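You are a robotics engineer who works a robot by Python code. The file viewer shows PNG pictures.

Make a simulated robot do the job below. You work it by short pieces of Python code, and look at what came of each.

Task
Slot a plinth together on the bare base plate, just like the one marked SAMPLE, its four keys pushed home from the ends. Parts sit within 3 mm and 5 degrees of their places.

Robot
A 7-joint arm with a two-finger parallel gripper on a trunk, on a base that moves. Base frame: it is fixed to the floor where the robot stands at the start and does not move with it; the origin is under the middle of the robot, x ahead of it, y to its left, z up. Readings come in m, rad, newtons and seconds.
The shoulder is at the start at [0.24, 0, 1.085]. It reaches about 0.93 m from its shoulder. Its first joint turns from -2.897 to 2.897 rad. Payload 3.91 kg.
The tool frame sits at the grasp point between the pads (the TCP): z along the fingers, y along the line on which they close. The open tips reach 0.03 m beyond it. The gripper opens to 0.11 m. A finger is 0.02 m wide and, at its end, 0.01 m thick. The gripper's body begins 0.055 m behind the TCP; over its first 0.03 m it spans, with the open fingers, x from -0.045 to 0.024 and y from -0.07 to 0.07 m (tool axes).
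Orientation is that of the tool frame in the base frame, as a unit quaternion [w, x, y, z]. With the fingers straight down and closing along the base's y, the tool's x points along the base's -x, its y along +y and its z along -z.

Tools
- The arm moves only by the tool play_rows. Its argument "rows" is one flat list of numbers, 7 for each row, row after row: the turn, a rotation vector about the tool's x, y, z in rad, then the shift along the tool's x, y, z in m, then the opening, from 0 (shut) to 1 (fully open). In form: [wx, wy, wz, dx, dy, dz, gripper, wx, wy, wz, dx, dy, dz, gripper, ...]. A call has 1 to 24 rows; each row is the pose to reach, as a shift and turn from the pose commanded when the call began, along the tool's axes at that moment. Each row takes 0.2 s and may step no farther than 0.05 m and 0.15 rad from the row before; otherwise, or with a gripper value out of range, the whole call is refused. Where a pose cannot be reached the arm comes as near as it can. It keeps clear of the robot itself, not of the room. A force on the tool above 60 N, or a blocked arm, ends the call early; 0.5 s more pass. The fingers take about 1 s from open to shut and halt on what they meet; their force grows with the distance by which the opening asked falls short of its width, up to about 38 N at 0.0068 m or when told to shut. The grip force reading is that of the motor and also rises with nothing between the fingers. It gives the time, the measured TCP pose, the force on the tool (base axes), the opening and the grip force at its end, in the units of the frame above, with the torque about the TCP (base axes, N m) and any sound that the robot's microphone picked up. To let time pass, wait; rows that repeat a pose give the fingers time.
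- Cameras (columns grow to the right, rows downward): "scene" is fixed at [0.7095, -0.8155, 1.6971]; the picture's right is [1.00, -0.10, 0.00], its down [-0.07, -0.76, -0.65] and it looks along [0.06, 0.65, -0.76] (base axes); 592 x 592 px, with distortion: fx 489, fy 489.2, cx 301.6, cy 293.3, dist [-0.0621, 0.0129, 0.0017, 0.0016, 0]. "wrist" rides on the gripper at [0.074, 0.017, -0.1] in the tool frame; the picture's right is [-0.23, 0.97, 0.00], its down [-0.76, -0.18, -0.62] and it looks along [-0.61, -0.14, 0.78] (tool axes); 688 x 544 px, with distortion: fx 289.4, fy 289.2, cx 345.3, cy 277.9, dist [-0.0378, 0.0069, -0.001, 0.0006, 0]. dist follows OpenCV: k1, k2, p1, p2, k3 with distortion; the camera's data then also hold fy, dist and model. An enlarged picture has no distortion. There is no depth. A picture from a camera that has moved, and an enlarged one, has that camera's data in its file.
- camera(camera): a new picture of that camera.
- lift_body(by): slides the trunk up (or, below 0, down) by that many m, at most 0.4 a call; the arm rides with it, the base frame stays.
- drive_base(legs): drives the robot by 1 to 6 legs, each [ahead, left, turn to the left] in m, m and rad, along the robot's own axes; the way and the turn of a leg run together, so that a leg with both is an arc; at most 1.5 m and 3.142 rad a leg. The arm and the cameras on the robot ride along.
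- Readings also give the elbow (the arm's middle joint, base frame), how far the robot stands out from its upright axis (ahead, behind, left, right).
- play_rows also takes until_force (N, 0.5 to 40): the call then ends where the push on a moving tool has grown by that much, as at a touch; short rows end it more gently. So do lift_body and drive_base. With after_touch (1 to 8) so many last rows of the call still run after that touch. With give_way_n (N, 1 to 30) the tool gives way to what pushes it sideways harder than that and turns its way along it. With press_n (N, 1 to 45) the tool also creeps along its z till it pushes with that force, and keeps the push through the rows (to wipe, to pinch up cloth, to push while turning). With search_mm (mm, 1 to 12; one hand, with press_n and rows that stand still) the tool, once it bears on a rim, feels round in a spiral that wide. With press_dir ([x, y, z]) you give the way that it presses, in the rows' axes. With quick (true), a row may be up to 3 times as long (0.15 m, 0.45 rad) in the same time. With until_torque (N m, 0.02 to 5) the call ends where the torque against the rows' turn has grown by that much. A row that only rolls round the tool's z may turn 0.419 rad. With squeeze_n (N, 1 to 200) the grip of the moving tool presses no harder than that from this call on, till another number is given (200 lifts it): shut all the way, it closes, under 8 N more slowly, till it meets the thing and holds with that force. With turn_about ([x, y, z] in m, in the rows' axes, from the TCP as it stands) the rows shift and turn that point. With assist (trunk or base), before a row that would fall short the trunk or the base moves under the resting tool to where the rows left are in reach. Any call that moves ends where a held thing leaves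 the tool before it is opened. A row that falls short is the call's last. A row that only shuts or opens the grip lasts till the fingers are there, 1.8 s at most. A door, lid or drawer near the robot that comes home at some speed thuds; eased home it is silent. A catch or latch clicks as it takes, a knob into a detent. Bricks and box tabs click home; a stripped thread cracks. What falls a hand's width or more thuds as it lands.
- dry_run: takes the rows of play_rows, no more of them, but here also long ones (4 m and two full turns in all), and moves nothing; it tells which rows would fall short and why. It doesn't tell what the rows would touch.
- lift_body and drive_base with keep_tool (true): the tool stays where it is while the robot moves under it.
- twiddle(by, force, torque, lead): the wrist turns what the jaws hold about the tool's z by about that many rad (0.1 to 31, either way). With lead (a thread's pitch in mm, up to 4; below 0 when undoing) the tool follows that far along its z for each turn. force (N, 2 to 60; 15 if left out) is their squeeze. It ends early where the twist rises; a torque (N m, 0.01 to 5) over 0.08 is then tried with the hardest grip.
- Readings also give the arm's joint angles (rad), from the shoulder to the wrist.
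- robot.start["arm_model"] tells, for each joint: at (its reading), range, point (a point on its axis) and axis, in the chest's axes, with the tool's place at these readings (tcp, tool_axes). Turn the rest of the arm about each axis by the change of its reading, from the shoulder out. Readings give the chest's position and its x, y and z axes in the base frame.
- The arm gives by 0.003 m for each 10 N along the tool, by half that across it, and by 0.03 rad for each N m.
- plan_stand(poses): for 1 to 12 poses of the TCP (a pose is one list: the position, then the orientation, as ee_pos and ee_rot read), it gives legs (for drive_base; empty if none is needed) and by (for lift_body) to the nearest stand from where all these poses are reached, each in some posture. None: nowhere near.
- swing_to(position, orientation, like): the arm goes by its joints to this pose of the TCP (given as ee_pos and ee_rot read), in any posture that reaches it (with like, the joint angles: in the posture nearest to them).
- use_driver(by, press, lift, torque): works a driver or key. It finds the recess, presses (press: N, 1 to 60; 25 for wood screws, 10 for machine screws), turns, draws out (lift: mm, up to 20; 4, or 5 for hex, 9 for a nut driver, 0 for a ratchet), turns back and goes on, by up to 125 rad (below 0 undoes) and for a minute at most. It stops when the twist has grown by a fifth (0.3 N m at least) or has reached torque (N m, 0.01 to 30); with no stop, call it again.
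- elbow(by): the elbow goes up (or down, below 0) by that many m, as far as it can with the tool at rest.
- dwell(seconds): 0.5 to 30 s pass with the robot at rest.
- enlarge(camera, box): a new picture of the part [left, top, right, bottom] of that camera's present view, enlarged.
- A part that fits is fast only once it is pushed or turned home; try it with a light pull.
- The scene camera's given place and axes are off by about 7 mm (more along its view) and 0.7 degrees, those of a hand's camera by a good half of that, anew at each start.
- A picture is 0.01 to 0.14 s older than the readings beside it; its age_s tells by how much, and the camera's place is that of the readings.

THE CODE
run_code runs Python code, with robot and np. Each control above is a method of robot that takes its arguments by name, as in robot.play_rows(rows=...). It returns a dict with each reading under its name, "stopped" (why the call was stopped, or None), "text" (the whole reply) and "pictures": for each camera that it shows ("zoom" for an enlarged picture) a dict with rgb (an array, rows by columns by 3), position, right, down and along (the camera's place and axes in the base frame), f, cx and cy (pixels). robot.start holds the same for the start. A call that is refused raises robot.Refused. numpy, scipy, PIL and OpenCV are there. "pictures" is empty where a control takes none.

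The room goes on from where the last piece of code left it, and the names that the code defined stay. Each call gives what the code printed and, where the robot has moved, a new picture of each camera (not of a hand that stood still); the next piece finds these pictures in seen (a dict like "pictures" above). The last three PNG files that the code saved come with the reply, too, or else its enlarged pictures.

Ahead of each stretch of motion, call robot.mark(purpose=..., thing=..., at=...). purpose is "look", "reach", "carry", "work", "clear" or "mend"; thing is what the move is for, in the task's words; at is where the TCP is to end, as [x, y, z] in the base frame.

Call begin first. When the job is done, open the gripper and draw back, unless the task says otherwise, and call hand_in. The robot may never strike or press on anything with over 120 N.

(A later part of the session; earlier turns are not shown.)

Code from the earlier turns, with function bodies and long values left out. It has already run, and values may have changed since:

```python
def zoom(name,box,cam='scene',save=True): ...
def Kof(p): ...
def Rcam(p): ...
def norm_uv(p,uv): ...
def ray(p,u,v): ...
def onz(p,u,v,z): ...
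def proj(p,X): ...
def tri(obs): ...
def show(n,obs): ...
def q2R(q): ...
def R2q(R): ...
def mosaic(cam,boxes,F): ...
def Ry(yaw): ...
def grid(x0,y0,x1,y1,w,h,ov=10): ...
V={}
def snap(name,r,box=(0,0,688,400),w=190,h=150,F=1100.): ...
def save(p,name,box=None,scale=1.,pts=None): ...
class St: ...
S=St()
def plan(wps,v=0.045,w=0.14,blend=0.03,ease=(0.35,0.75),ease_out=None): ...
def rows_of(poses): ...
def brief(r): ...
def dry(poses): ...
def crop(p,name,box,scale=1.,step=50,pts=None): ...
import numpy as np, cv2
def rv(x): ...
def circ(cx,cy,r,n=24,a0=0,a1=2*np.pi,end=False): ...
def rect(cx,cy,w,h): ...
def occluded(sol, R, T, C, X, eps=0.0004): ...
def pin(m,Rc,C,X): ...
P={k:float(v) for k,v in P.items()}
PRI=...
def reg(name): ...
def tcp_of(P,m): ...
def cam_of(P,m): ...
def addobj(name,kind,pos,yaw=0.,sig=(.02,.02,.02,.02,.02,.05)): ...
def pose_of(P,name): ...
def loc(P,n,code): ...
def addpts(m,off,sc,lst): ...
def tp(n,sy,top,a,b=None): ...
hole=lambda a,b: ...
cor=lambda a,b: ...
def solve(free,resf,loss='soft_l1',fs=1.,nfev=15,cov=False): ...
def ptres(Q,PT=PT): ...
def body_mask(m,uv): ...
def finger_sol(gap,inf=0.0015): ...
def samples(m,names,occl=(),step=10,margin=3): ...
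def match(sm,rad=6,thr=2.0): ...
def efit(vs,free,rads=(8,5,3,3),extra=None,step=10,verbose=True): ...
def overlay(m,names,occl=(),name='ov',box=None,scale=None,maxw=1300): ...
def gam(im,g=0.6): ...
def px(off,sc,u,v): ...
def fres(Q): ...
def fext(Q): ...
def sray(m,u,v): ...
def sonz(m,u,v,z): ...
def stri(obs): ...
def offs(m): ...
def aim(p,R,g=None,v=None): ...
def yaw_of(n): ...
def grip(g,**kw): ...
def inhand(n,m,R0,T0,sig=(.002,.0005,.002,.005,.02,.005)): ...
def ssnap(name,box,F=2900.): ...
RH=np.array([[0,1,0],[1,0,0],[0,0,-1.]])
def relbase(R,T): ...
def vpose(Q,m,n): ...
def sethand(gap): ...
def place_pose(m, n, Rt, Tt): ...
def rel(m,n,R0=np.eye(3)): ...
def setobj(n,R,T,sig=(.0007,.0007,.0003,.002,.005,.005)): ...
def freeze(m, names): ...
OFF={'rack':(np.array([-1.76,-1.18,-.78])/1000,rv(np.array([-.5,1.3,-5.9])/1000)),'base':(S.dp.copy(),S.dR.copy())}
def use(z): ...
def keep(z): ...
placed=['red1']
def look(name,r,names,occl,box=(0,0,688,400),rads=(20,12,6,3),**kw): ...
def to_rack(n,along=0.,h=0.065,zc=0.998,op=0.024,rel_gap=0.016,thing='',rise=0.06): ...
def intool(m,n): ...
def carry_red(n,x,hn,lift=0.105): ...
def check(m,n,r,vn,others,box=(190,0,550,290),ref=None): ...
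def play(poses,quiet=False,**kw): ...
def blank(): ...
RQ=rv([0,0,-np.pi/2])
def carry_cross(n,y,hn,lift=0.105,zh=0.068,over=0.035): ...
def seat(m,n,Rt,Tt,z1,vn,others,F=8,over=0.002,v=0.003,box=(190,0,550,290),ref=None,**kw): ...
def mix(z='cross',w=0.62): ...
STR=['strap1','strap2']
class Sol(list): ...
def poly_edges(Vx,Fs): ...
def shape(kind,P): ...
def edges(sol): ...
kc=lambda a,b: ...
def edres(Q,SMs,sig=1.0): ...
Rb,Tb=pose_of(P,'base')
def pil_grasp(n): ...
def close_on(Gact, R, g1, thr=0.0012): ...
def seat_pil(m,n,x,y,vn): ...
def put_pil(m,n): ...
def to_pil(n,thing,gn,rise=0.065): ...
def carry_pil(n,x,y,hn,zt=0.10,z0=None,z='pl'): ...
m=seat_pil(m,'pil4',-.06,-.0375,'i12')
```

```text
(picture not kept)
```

```python
setobj('pil4',Rb,Tb+Rb@[-.0598,-.0377,0],sig=(.0005,.0005,.0002,.001,.001,.0001));placed.append('pil4')
RS=Ry(-np.pi/2+yaw_of('strap2'));onrail=list(STR)
def strap_grasp(n):
    R,T=pose_of(P,n);return T+R@[0,0.014,0.0292]
def to_strap(n,thing,gn,rel_gap,rise):
    cur=S.p.copy()
    robot.mark(purpose='clear',thing=S.thing,at=list(cur+[0,0,rise]))
    grip(rel_gap)
    G=strap_grasp(n);use('tray');S.thing=thing
    robot.mark(purpose='reach',thing=thing,at=list(G))
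    ps=plan([(cur+[0,0,rise],None,rel_gap,0.035),aim(G+[0,0,.075],RS,0.066),aim(G,RS,0.066,0.03)],blend=[0.025,0.035])
    r=play(ps)
    m=snap(gn,r,box=(0,0,688,330));reg(gn)
    efit([(m,onrail,[])],[gn],rads=(20,12,6,3),step=8);offs(m)
    S.ih=intool(m,n);return m
OFF['tray']=(np.array([-4.2,3.0,0.0])/1000,rv(np.array([1.,-3.5,-5.5])/1000))
m=to_strap('strap2','far green strap','g13',0.028,0.075)
overlay(m,onrail,[],'a',scale=.5)
```

```text
t=146.9 ee=[0.6334, -0.1067, 0.9332] rot=[0.0, 1.0, 0.021, 0.0] F=[-0.4, 0.1, -0.5] T=[0.02, 0.0, -0.03] gap=0.0281 gf=0.1 q=[0.949, 1.82, -1.497, 2.403, -1.347, 1.433, 1.405] elbow=[0.5574, -0.4556, 1.1788] stopped=None | cmd [ 0.6353 -0.1107  0.9315] d(mm) [-1.9  4.   1.7] {'mean force': [0.14, -0.06, -0.01]}
t=151.1 ee=[0.8341, -0.404, 0.9107] rot=[-0.001, 0.695, 0.719, 0.001] F=[0.1, -0.4, 0.4] T=[-0.01, 0.02, 0.01] gap=0.0659 gf=0.0 q=[1.185, 1.602, -1.529, 1.59, -1.536, 1.613, -1.203] elbow=[0.4875, -0.5183, 1.1021] stopped=None | cmd [ 0.8399 -0.4089  0.9095] d(mm) [-5.8  4.9  1.2] {}
g13 strap1 181/186 0.38 | strap2 230/231 0.29
offset mm [-3.96  4.01  0.88] mrad [ 1.8 -4.  -7.5]
strap2 in tool mm [-15.04  -0.27  30.07] mrad [ 0.4 -1.3 -2. ]
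a box [0, 0, 1647, 1307] scale 0.5
at 151 s; pictures: scene, wrist, a.png
```

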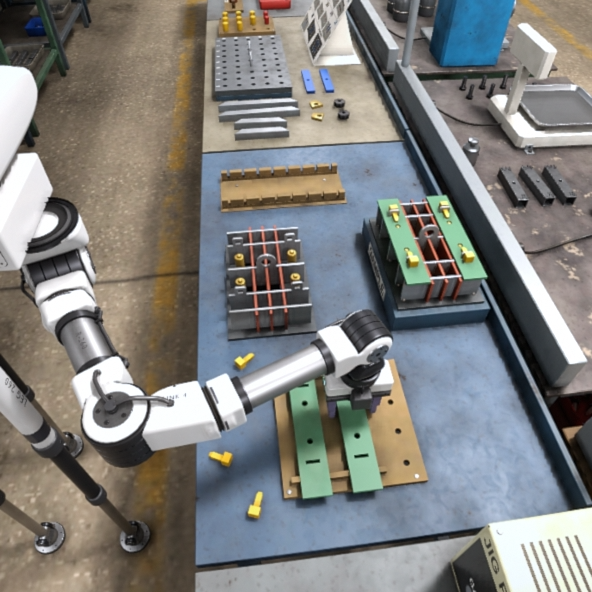

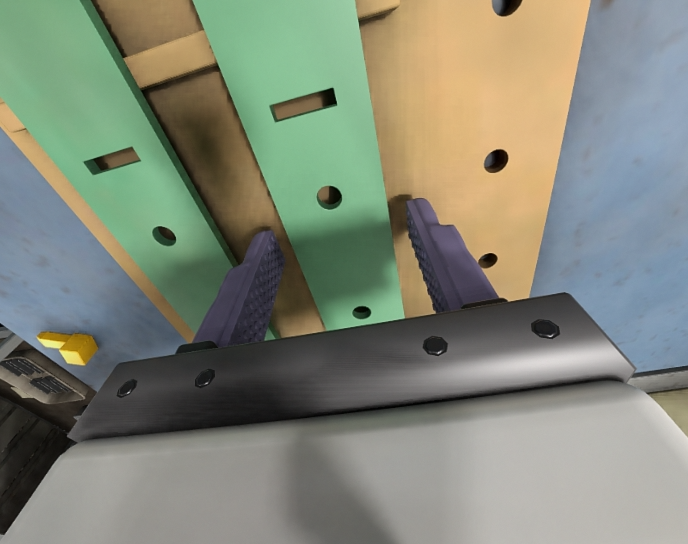

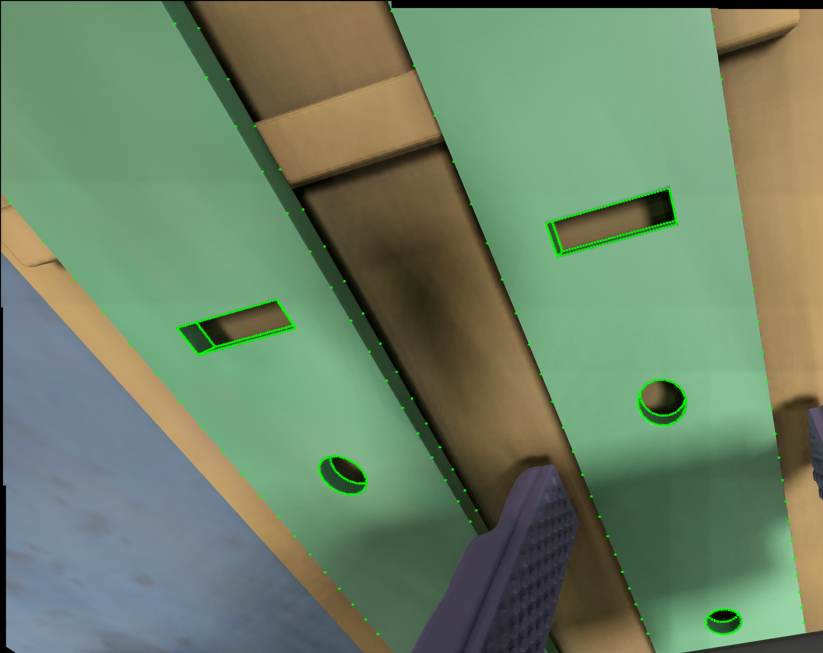

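```python
scf=ssnap('frame2',(215,215,325,345))
RIBS=[n for n in placed if not n.startswith('pil')]
for n in RIBS:
    R,T=pose_of(P,n);setobj(n,R,T,sig=(.0007,.0007,.0003,.004,.004,.005))
ALL=['base']+RIBS
vs=[(scf,placed+['base'],[]),(V['h9'],ALL,['pil1']),(V['h10'],ALL+['pil1'],['pil2']),(V['i10'],ALL+['pil1'],['pil2']),(V['h11'],ALL+['pil1','pil2'],['pil3']),(V['h12'],ALL+['pil1','pil2','pil3'],['pil4']),(V['i12'],ALL+['pil3'],['pil4']),(V['h8'],[n for n in ALL if n!='plain1'],['plain1'])]
efit(vs,['h9','h10','i10','h11','h12','i12','h8']+placed+['t','H','lw','lh','Lc','bw'],rads=(4,3,3),step=12)
print({k:round(P[k]*1000,2) for k in ['t','H','lw','lh','Lc','bw']})
for n in placed: rel(scf,n,RQ if n[:3] not in('red','pil') else np.eye(3))
def lugtops(z=0.078):
    o={}
    for n in('lug1','lug2'):
        R,T=relbase(*pose_of(P,n))
        for s in(-1,1): o[n,s]=R@[0,s*.06,z]+T
    return o
for k,v in lugtops().items(): print(k,v*1000)
overlay(scf,placed+['base'],[],'a',scale=1.4)
```

```text
scene_frame2 red1 97/153 0.22 | red2 78/138 0.19 | red3 96/142 0.09 | eye 138/169 0.19 | lug2 129/153 0.20 | lug1 141/165 0.21 | plain2 80/89 0.12 | plain1 136/161 0.09 | pil1 21/60 0.32 | pil2 21/57 0.30 | pil3 20/60 0.44 | pil4 14/54 0.10 | base 163/164 0.40
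h9 base 126/126 0.35 | red1 23/23 0.45 | red2 73/73 0.27 | red3 266/281 0.12 | eye 136/140 0.18 | lug2 272/285 0.57 | lug1 102/102 0.22 | plain2 105/108 0.31 | plain1 103/103 0.55
h10 base 100/103 0.44 | red2 57/58 0.19 | red3 241/249 0.09 | eye 82/82 0.17 | lug2 174/188 0.20 | lug1 198/208 0.45 | plain2 92/92 0.46 | plain1 110/119 0.20 | pil1 87/97 0.60
i10 base 80/83 0.47 | red2 9/9 0.15 | red3 174/174 0.12 | eye 89/89 0.17 | lug2 176/193 0.23 | lug1 148/154 0.58 | plain2 8/8 0.10 | plain1 109/120 0.26 | pil1 92/96 0.73
h11 base 86/105 0.26 | red1 405/422 0.17 | red2 409/428 0.22 | red3 225/250 0.19 | eye 304/311 0.18 | lug2 261/280 0.43 | lug1 163/173 0.18 | plain2 158/165 0.22 | plain1 28/29 0.28
h12 base 35/57 0.19 | red1 456/458 0.20 | red2 464/479 0.19 | red3 212/231 0.16 | eye 295/319 0.34 | lug2 215/229 0.21 | lug1 263/275 0.36 | plain2 48/49 0.45 | plain1 117/126 0.12 | pil1 25/25 0.36 | pil3 79/88 0.51
i12 base 36/40 0.28 | red1 375/376 0.16 | red2 277/287 0.23 | red3 6/6 0.46 | eye 309/331 0.39 | lug2 201/212 0.21 | lug1 93/96 0.51 | plain2 4/4 0.29 | plain1 99/101 0.11 | pil3 81/85 0.41
h8 base 108/119 0.35 | red1 241/269 0.23 | red2 264/289 0.32 | red3 300/329 0.32 | eye 317/327 0.13 | lug2 245/259 0.19 | lug1 247/255 0.24 | plain2 59/59 0.29
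{'t': 4.87, 'H': 59.64, 'lw': 23.57, 'lh': 22.04, 'Lc': 169.6, 'bw': 189.65}
red1 rel base mm [-30.06   0.4    0.24] mrad [ 0.1 -0.1  2.3]
red2 rel base mm [-0.32  0.38  0.37] mrad [-0.1 -0.5  0.3]
red3 rel base mm [29.92  0.41  0.34] mrad [-0.6  0.8  2.3]
eye rel base mm [-0.12  0.37  0.35] mrad [-0.1 -0.1  0.6]
lug2 rel base mm [ -0.11 -74.94   0.35] mrad [-0.7 -0.   1.7]
lug1 rel base mm [-0.08 75.64  0.24] mrad [ 0.8 -0.1  3.3]
plain2 rel base mm [ -0.68 120.83   0.27] mrad [ 2.2 -0.6  1.2]
plain1 rel base mm [  -0.03 -119.68    0.41] mrad [-1.2 -0.  -1.9]
pil1 rel base mm [60.3  37.25 -0.08] mrad [ 0.5 -0.1 -0. ]
pil2 rel base mm [ 59.93 -37.73   0.  ] mrad [ 0.  0. -0.]
pil3 rel base mm [-59.43  37.6    0.09] mrad [-0.  -0.2  0. ]
pil4 rel base mm [-59.93 -37.67   0.01] mrad [-0. -0.  0.]
('lug1', -1) [-60.0807  75.3781  78.2399]
('lug1', 1) [59.9187 75.7763 78.2464]
('lug2', -1) [-60.1097 -74.9913  78.346 ]
('lug2', 1) [ 59.8901 -74.789   78.3492]
a box [21, 21, 648, 773] scale 1.4
at 151 s; pictures: a.png
```

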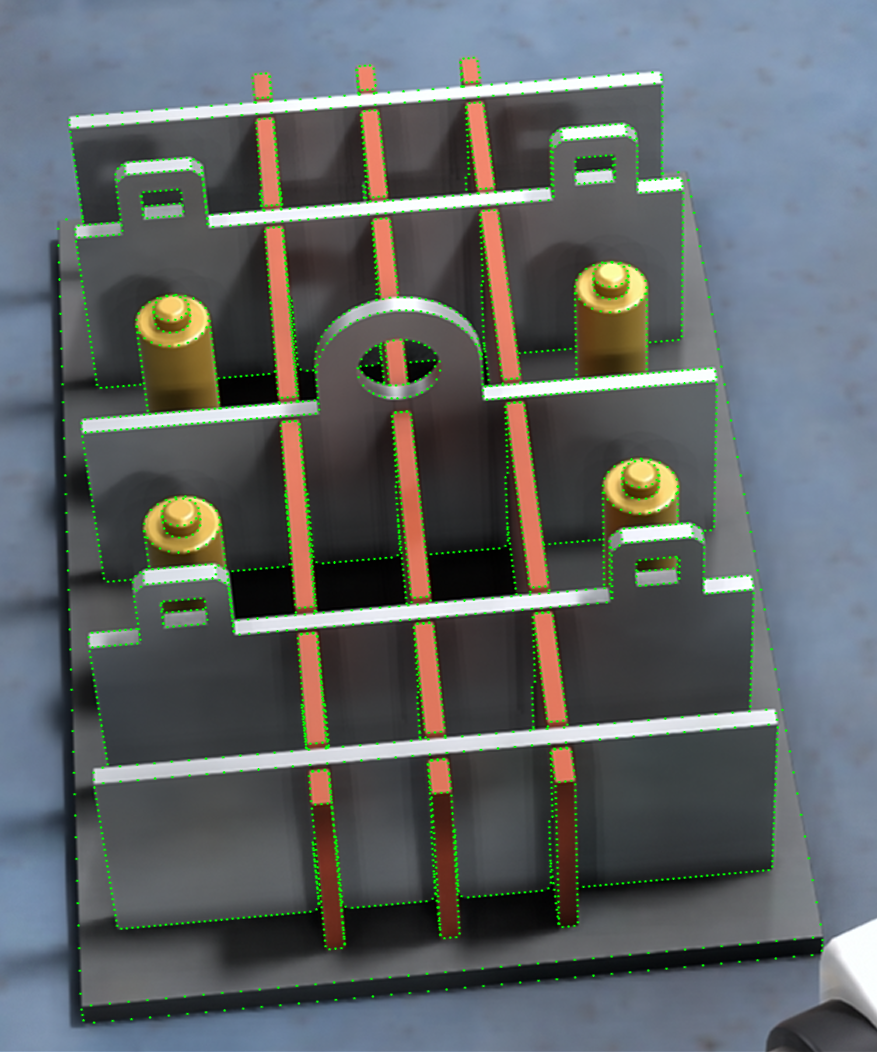

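```python
def strap_target(s):
    L=lugtops();a=L['lug1',s];b=L['lug2',s];c=(a+b)/2
    return np.array([c[0],c[1],0.06]),-(a[0]-b[0])/0.15
def carry_strap(n,s,hn,dz=-0.0007,zt=0.108,zh=0.091):
    p=S.p+[0,0,dz]
    r=play([(p,S.R.copy(),0.057/0.11),(p,S.R.copy(),0.)]) if dz else grip(0.)
    assert 0.045<r['finger_gap']<0.052
    onrail.remove(n);S.Rrel=np.eye(3)
    c,dy=strap_target(s);RB=Ry(-np.pi/2+yaw_of('base'))
    ih=np.array([S.ih[1][0],0,S.ih[1][2]+dz])
    D=Tb+Rb@[c[0],c[1],0]-RB@ih
    robot.mark(purpose='carry',thing=S.thing,at=list(D+[0,0,.06]))
    up=(S.p+[0,0,zt-.014],S.R.copy(),0,0.028);use('pl')
    ps=plan([up,aim(D+[0,0,zt],RB,0,0.04),aim(D+[0,0,zh],RB,0,0.015)],blend=[0.04,0.012],ease=(0.25,0.55,0.85))
    r=play(ps)
    m=snap(hn,r,box=(0,0,688,330));reg(hn)
    k=inhand(n,m,RH,ih,sig=(.0015,.0003,.001,.004,.02,.003))
    return m,k
OFF['pl']=(np.array([-1.8,3.9,-1.0])/1000,rv(np.array([0.5,-1.5,-7.])/1000))
m,k=carry_strap('strap2',1,'h13')
efit([(m,['base']+placed,['strap2'])],['h13'],rads=(20,12,6,3),verbose=False)
efit([(m,['strap2'],[])],[k],rads=(20,12,6,3),verbose=False)
sc=ssnap('h13',(240,215,342,317));sc['link']=m;sethand(m['gap'])
efit([(m,['base','strap2']+placed,[]),(sc,['strap2'],['hand']+placed)],['h13',k],rads=(5,3,3))
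print(P[k],S.sd[k]);offs(m);rel(m,'strap2')
overlay(m,['base','strap2']+placed,[],'a');overlay(sc,['strap2']+placed,['hand'],'b',scale=1.5)
```

```text
t=152.4 ee=[0.8351, -0.4043, 0.9098] rot=[-0.001, 0.694, 0.72, 0.001] F=[0.1, 0.4, 1.6] T=[-0.07, 0.18, 0.01] gap=0.0494 gf=37.5 q=[1.187, 1.6, -1.531, 1.592, -1.538, 1.611, -1.203] elbow=[0.4875, -0.5183, 1.1021] stopped=None | cmd [ 0.8399 -0.4089  0.9088] d(mm) [-4.8  4.6  1. ] {}
t=155.9 ee=[0.7516, -0.0462, 0.9876] rot=[-0.001, 0.694, 0.72, -0.001] F=[-0.4, -0.1, -6.3] T=[0.09, 0.02, -0.01] gap=0.0494 gf=37.8 q=[0.661, 1.787, -1.443, 1.941, -1.321, 1.609, -0.312] elbow=[0.6233, -0.3859, 1.1692] stopped=None | cmd [ 0.7529 -0.0516  0.9872] d(mm) [-1.3  5.4  0.4] {}
h13 base 36/38 0.13 | strap2 154/173 0.22 | red1 267/280 0.27 | red2 278/293 0.37 | eye 135/135 0.25 | lug2 27/28 0.34 | lug1 245/296 0.30 | plain2 102/105 0.50 | plain1 1/1 0.07 | pil1 5/5 0.88 | pil3 69/77 0.59 | pil4 54/57 0.67
scene_h13 strap2 82/161 0.17
[-0.015  -0.0001  0.0292 -0.0005 -0.0005 -0.0019] [0.     0.     0.0001 0.0033 0.0011 0.0005]
offset mm [ 0.02  5.46 -0.38] mrad [ 1.  -0.  -9.9]
strap2 rel base mm [61.57  2.03 91.77] mrad [-0.2  0.9 -1. ]
a box [0, 0, 1652, 1327] scale 0.787
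b box [0, 32, 478, 606] scale 1.5
at 156 s; pictures: scene, wrist, a.png, b.png
```

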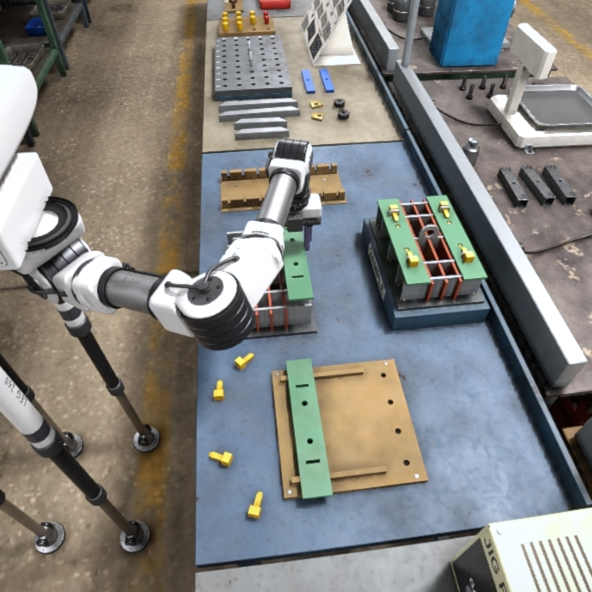

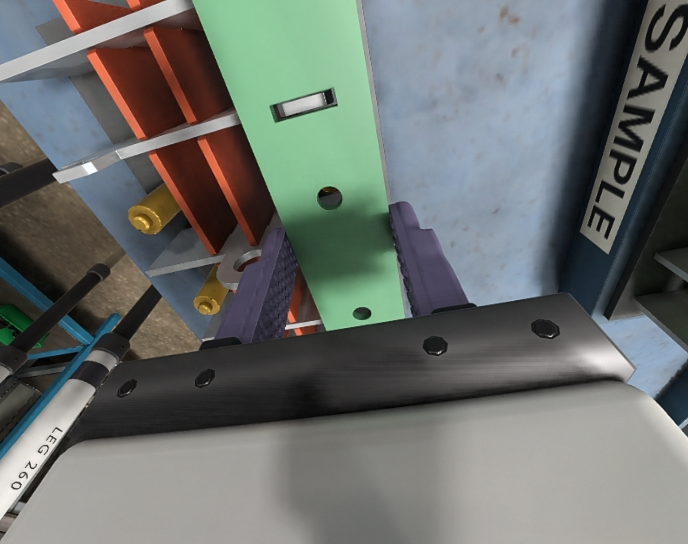

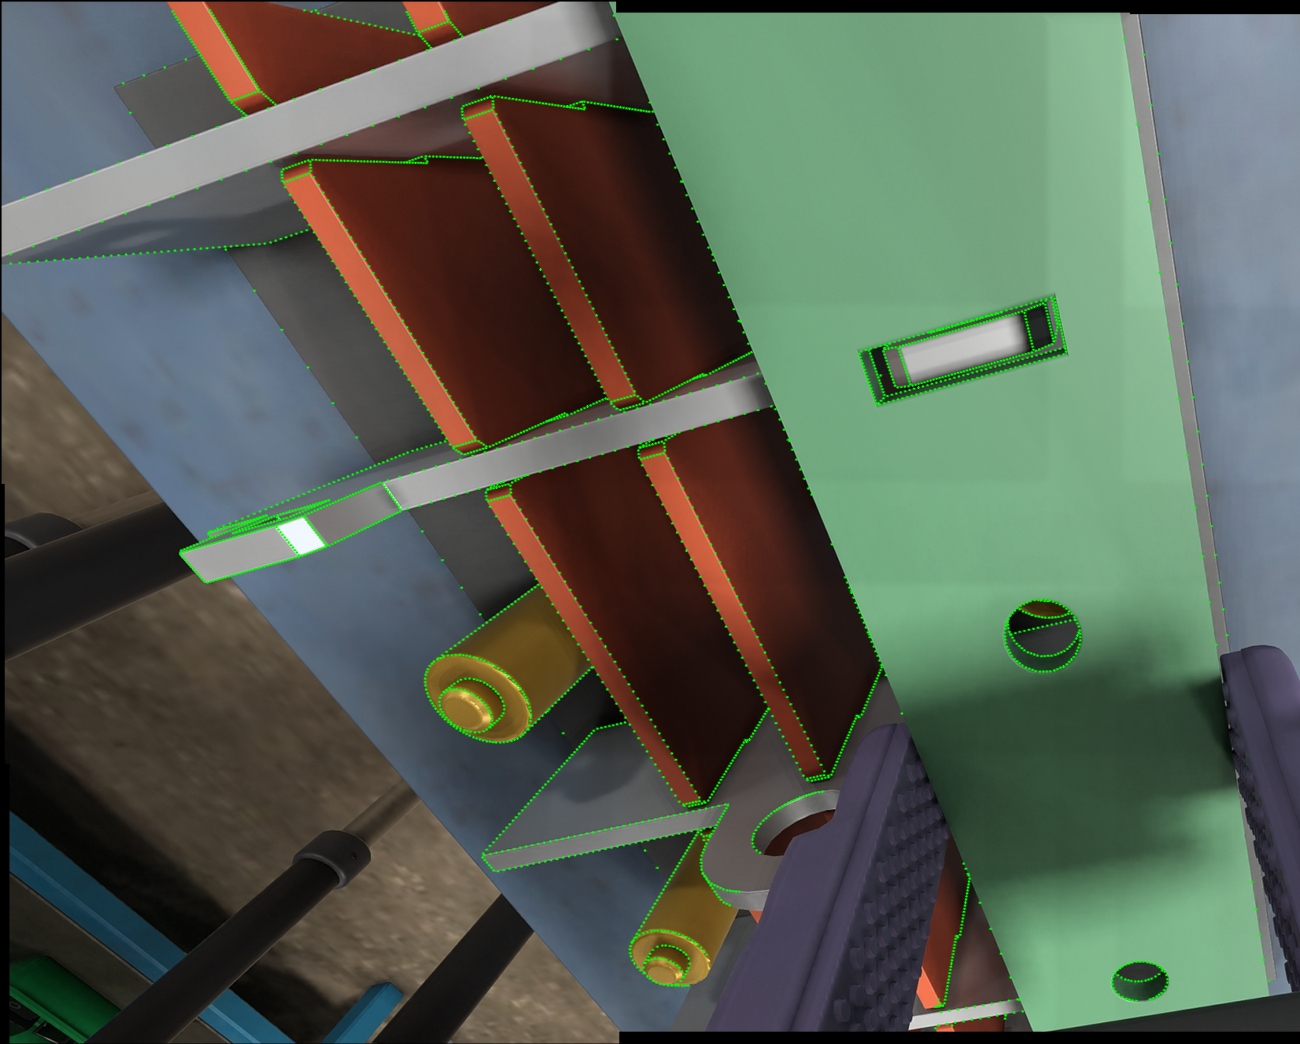

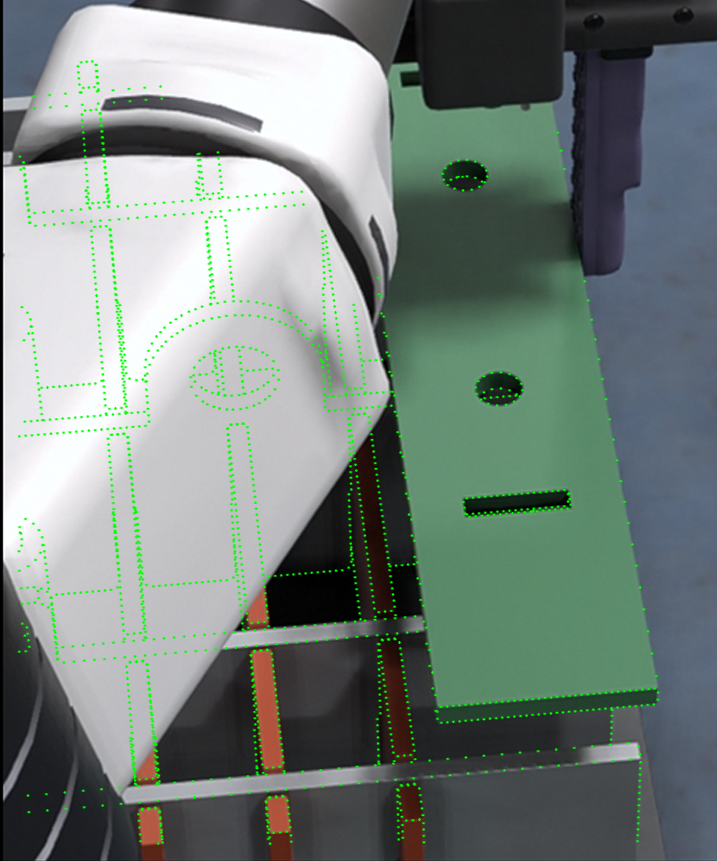

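```python
def strap_look(n,m0,r,vn,box=(0,0,470,330)):
    m=snap(vn,r,box=box);reg(vn);k0=n+'@'+m0['name']
    k=inhand(n,m,RH,P[k0][:3]);P[k]=P[k0].copy();PRI[k]=(P[k0].copy(),np.array([.0005,.0003,.0005,.002,.02,.002]))
    efit([(m,['base']+placed,[n])],[vn],rads=(20,12,6,3),verbose=False)
    efit([(m,[n],placed)],[k],rads=(10,6,3),verbose=False,step=6)
    efit([(m,['base',n]+placed,[])],[vn,k],rads=(3,3),step=7)
    print('in hand',P[k]);offs(m);rel(m,n);return m
mix('pl',.8)
c,dy=strap_target(1);print(c,dy)
p1,R1=place_pose(m,'strap2',Rb,Tb+Rb@[c[0],c[1],0.0843])
ps=plan([(p1-S.dp,None,None,0.004)],ease=(),ease_out=(0.5,))
r=play(ps)
m=strap_look('strap2',m,r,'j13')
overlay(m,['base','strap2']+placed,[],'a',box=(1000,280,1450,580),scale=2.5)
```

```text
[0.0599 0.0005 0.06  ] -0.0001901184189107008
t=156.9 ee=[0.7499, -0.0493, 0.9791] rot=[-0.001, 0.694, 0.72, -0.001] F=[-0.6, 0.0, -5.7] T=[0.06, 0.02, 0.01] gap=0.0494 gf=37.9 q=[0.67, 1.778, -1.456, 1.955, -1.333, 1.599, -0.309] elbow=[0.6196, -0.3873, 1.1684] stopped=None | cmd [ 0.7516 -0.0529  0.9798] d(mm) [-1.7  3.6 -0.7] {}
j13 base 35/35 0.11 | strap2 237/237 0.40 | red1 291/309 0.29 | red2 327/335 0.31 | red3 2/2 1.56 | eye 190/192 0.32 | lug2 21/22 0.44 | lug1 291/357 0.30 | plain2 103/105 0.47 | pil1 11/11 0.78 | pil3 97/118 0.50 | pil4 67/70 0.78
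in hand [-0.015  -0.0001  0.0292 -0.0004 -0.0009 -0.0021]
offset mm [-0.48  4.81 -0.78] mrad [ 1.5  0.4 -9.6]
strap2 rel base mm [59.74  0.15 84.06] mrad [-0.1  1.4 -0.4]
a box [1000, 280, 1450, 580] scale 2.5
at 157 s; pictures: scene, wrist, a.png
```

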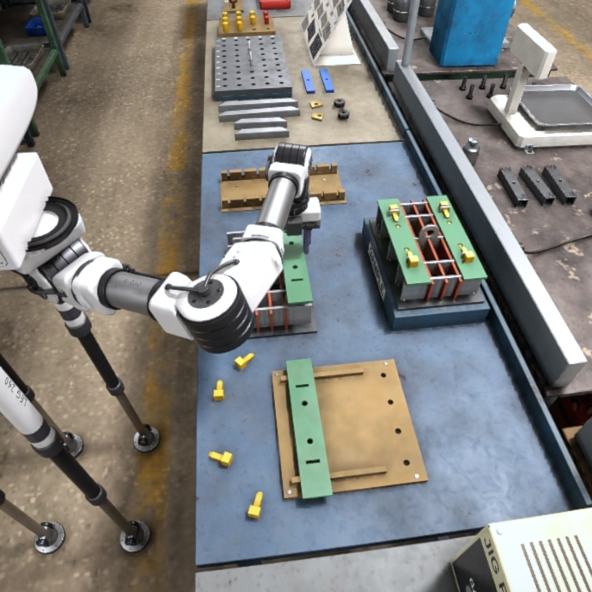

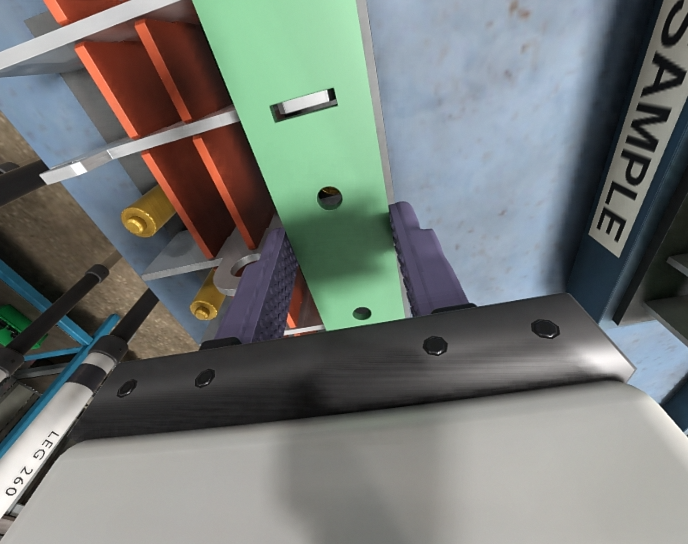

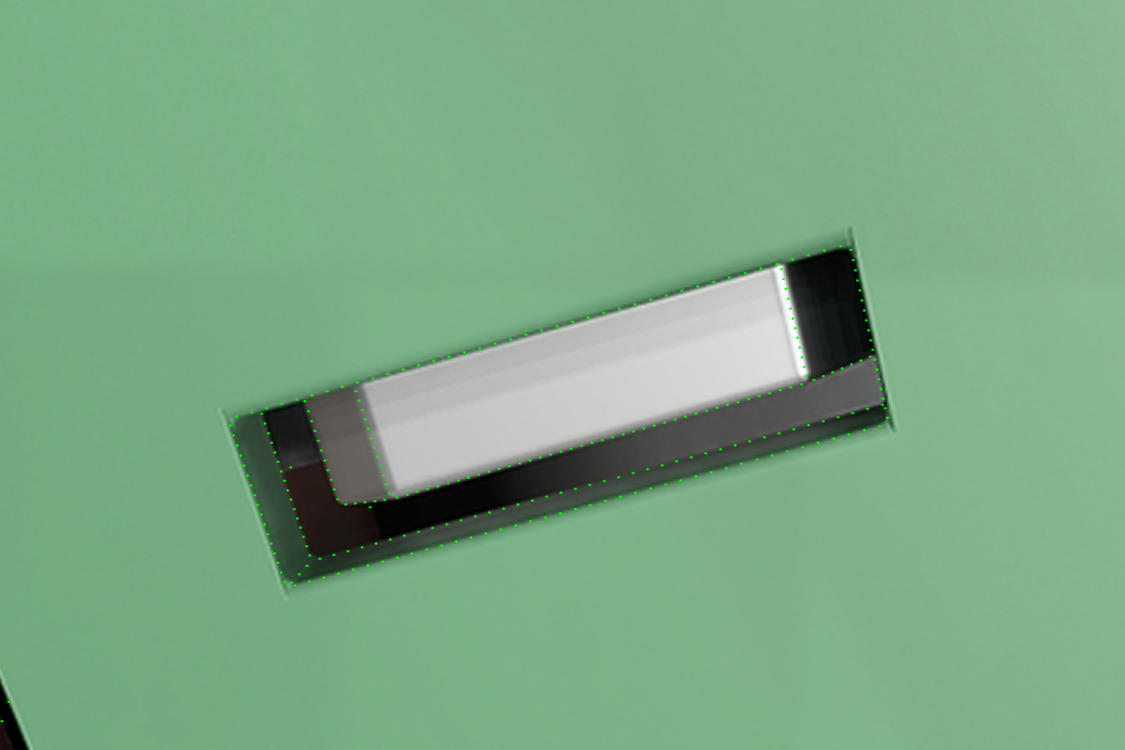

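```python
d=Rb@np.array([0.00015,0.00033,0])
p=S.p+d
ps=plan([(p+[0,0,-.001],None,None,0.002),(p+[0,0,-.006],None,None,0.002),(p+[0,0,-.0248],None,None,0.004)],blend=0,ease=(),ease_out=(0.5,))
print(len(ps))
r=play(ps,until_force=4)
m=strap_look('strap2',m,r,'i13')
overlay(m,['base','strap2']+placed,[],'a',scale=.7)
```

```text
9
t=159.3 ee=[0.7508, -0.0488, 0.9583] rot=[-0.001, 0.693, 0.721, 0.0] F=[0.1, 0.5, -4.6] T=[0.07, 0.03, -0.01] gap=0.0494 gf=37.7 q=[0.668, 1.754, -1.496, 1.965, -1.372, 1.569, -0.305] elbow=[0.6232, -0.3871, 1.1565] stopped=stopped in row 9: the force on the tool changed by as much as was asked; the commanded pose now lies on the row's line, as far along as the tool got | cmd [ 0.7517 -0.0526  0.9591] d(mm) [-0.9  3.8 -0.8] {}
i13 base 46/46 0.12 | strap2 110/136 0.28 | red1 286/321 0.57 | red2 280/313 0.39 | red3 179/214 0.79 | eye 175/183 0.58 | lug2 14/14 1.20 | lug1 432/488 0.48 | plain2 59/70 0.67 | pil1 16/37 1.92 | pil2 8/8 0.59 | pil3 118/128 0.89 | pil4 43/43 0.83
in hand [-0.0151 -0.0001  0.0293 -0.0002 -0.0004 -0.0022]
offset mm [ 0.02  4.91 -1.89] mrad [-4.3  0.7 -6.5]
strap2 rel base mm [60.42  0.29 62.18] mrad [-5.3  2.2  2.7]
a box [0, 0, 1645, 1327] scale 0.7
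at 159 s; pictures: scene, wrist, a.png
```

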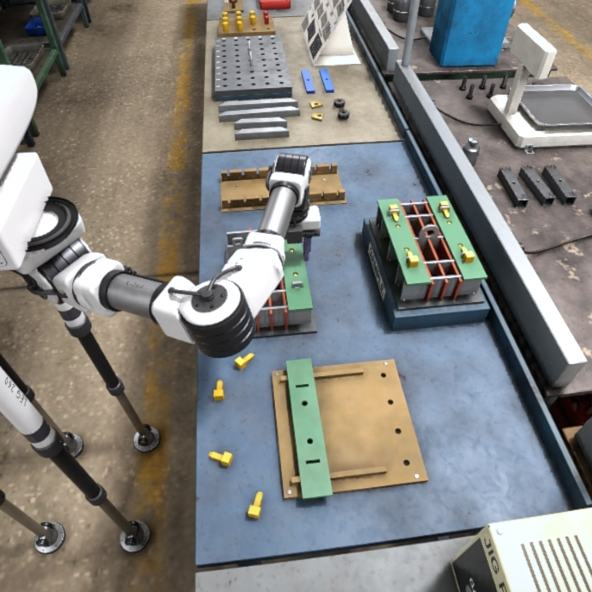

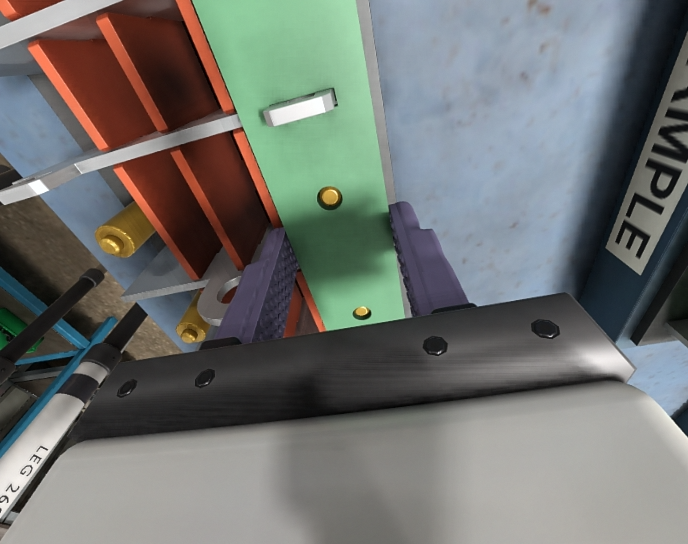

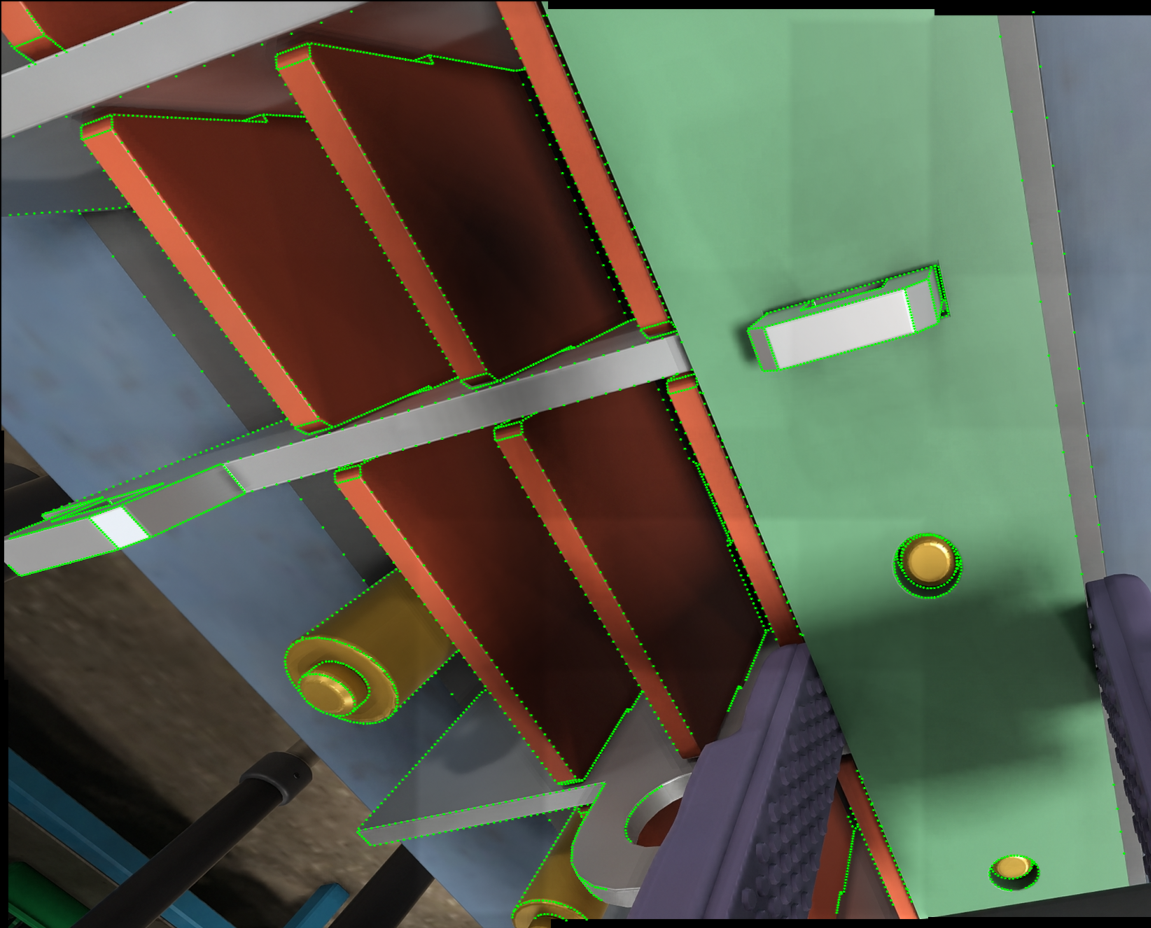

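```python
setobj('strap2',Rb,Tb+Rb@[.0602,.0003,.060],sig=(.0007,.0007,.001,.005,.01,.005));placed.append('strap2')
OFF['tray']=(np.array([-3.7,4.2,0.3])/1000,rv(np.array([1.5,-3.,-7])/1000))
def strap_grasp(n):
    R,T=pose_of(P,n);return T+R@[0,0.0145,0.0295]
m=to_strap('strap1','near green strap','g14',0.056,0.062)
scf=ssnap('frame3',(215,215,325,345))
efit([(scf,['strap2'],[n for n in placed if n!='strap2'])],['strap2'],rads=(5,3,3),step=6);rel(scf,'strap2')
overlay(scf,placed+['base'],[],'a',scale=1.4)
```

```text
t=160.1 ee=[0.7507, -0.0487, 0.9586] rot=[0.002, 0.693, 0.721, 0.002] F=[0.4, -0.5, 0.3] T=[0.01, 0.02, -0.01] gap=0.0559 gf=0.1 q=[0.67, 1.754, -1.496, 1.97, -1.377, 1.567, -0.302] elbow=[0.6229, -0.3894, 1.1577] stopped=None | cmd [ 0.7517 -0.0526  0.9591] d(mm) [-1.   3.9 -0.5] {'mean force': [-0.06, -0.18, -0.97]}
t=163.5 ee=[0.7494, -0.4101, 0.9088] rot=[0.0, 0.692, 0.722, 0.0] F=[0.4, -0.1, 0.4] T=[0.01, -0.02, 0.01] gap=0.0658 gf=0.0 q=[1.415, 1.573, -1.506, 1.894, -1.548, 1.632, -1.133] elbow=[0.4123, -0.5476, 1.0902] stopped=None | cmd [ 0.7545 -0.4131  0.9095] d(mm) [-5.1  3.  -0.7] {}
g14 strap1 231/232 0.40
offset mm [-4.63  2.94 -1.03] mrad [ 0.9 -3.  -6.9]
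strap1 in tool mm [-13.29   0.97  28.16] mrad [ 0.3 -0.2  0.1]
scene_frame3 strap2 160/260 0.12
strap2 rel base mm [60.22  0.26 60.06] mrad [1.2 0.2 2.2]
a box [21, 1, 648, 773] scale 1.4
at 164 s; pictures: scene, wrist, a.png
```

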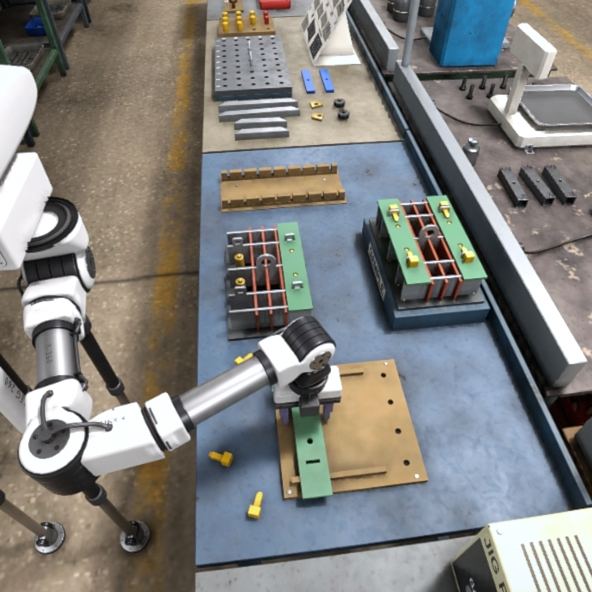

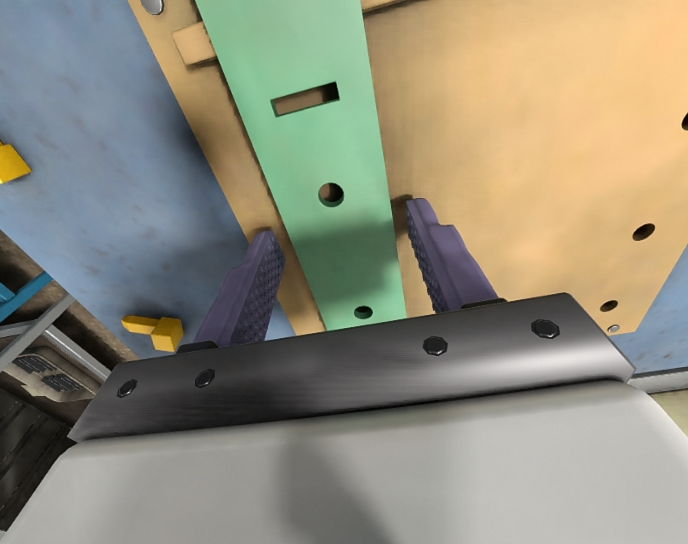

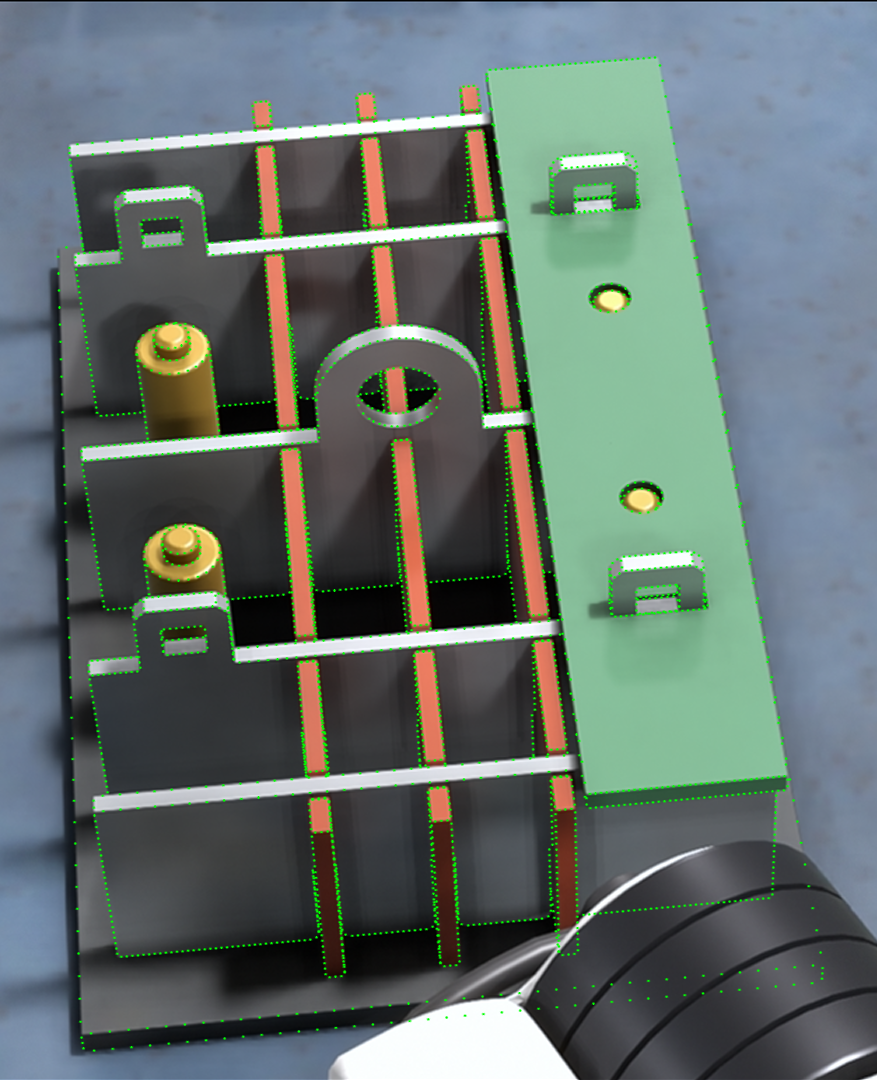

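```python
efit([(scf,['lug1','lug2'],[n for n in placed if n[:3]!='lug'])],['lug1','lug2'],rads=(3,3),step=6) if False else None
def carry_strap(n,s,hn,d,zt=0.112,zh=0.090):
    p=S.p+d
    r=play([(p,S.R.copy(),0.057/0.11),(p,S.R.copy(),0.)])
    assert 0.045<r['finger_gap']<0.052
    onrail.remove(n);S.Rrel=np.eye(3)
    c,dy=strap_target(s);RB=Ry(-np.pi/2+yaw_of('base'))
    ih=S.ih[1]-RB.T@d;ih[1]=0
    D=Tb+Rb@[c[0],c[1],0]-RB@ih
    robot.mark(purpose='carry',thing=S.thing,at=list(D+[0,0,.06]))
    up=(S.p+[0,0,zt-.014],S.R.copy(),0,0.028);use('pl')
    ps=plan([up,aim(D+[0,0,zt],RB,0,0.04),aim(D+[0,0,zh],RB,0,0.015)],blend=[0.04,0.012],ease=(0.25,0.55,0.85))
    r=play(ps)
    m=snap(hn,r,box=(100,0,688,330));reg(hn)
    k=inhand(n,m,RH,ih,sig=(.0015,.0003,.001,.004,.02,.003))
    return m,k
OFF['pl']=(np.array([-0.7,5.5,-1.0])/1000,rv(np.array([0.,0.,-8.])/1000))
m,k=carry_strap('strap1',-1,'h14',np.array([0.0008,0.0012,0.0014]))
efit([(m,['base']+placed,['strap1'])],['h14'],rads=(20,12,6,3),verbose=False)
efit([(m,['strap1'],[])],[k],rads=(20,12,6,3),verbose=False)
efit([(m,['base','strap1']+placed,[])],['h14',k],rads=(5,3,3),step=7)
print(P[k],S.sd[k]);offs(m);rel(m,'strap1')
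overlay(m,['base','strap1']+placed,[],'a',scale=.55)
```

```text
t=164.8 ee=[0.7511, -0.4085, 0.9101] rot=[0.0, 0.692, 0.722, 0.0] F=[-0.7, -0.6, 0.4] T=[0.05, -0.12, -0.04] gap=0.0498 gf=37.9 q=[1.41, 1.574, -1.504, 1.892, -1.545, 1.634, -1.129] elbow=[0.417, -0.5427, 1.0926] stopped=None | cmd [ 0.7553 -0.4119  0.9109] d(mm) [-4.2  3.4 -0.8] {}
t=168.5 ee=[0.6298, -0.0546, 0.9859] rot=[-0.002, 0.693, 0.721, 0.001] F=[0.9, -0.4, -5.9] T=[0.1, -0.03, 0.02] gap=0.0498 gf=38.2 q=[0.801, 1.906, -1.386, 2.323, -1.201, 1.47, -0.077] elbow=[0.5846, -0.4125, 1.2116] stopped=None | cmd [ 0.6319 -0.059   0.9864] d(mm) [-2.1  4.4 -0.5] {}
h14 base 40/42 0.57 | strap1 234/240 0.31 | red1 164/169 0.37 | red2 213/227 0.46 | red3 273/322 0.57 | eye 190/204 0.44 | lug2 39/54 0.25 | lug1 238/309 0.98 | pil1 26/41 0.69 | pil2 13/16 0.49 | pil3 2/3 0.35 | strap2 159/221 1.77
[-0.0144 -0.0001  0.0293  0.0011  0.001  -0.    ] [0.     0.     0.0001 0.0034 0.0015 0.0006]
offset mm [-1.72  4.76 -1.03] mrad [ 4.   1.7 -8.1]
strap1 rel base mm [-61.29  -0.26  90.2 ] mrad [ 4.9  2.5 -0.1]
a box [382, 0, 2285, 1304] scale 0.55
at 169 s; pictures: scene, wrist, a.png
```

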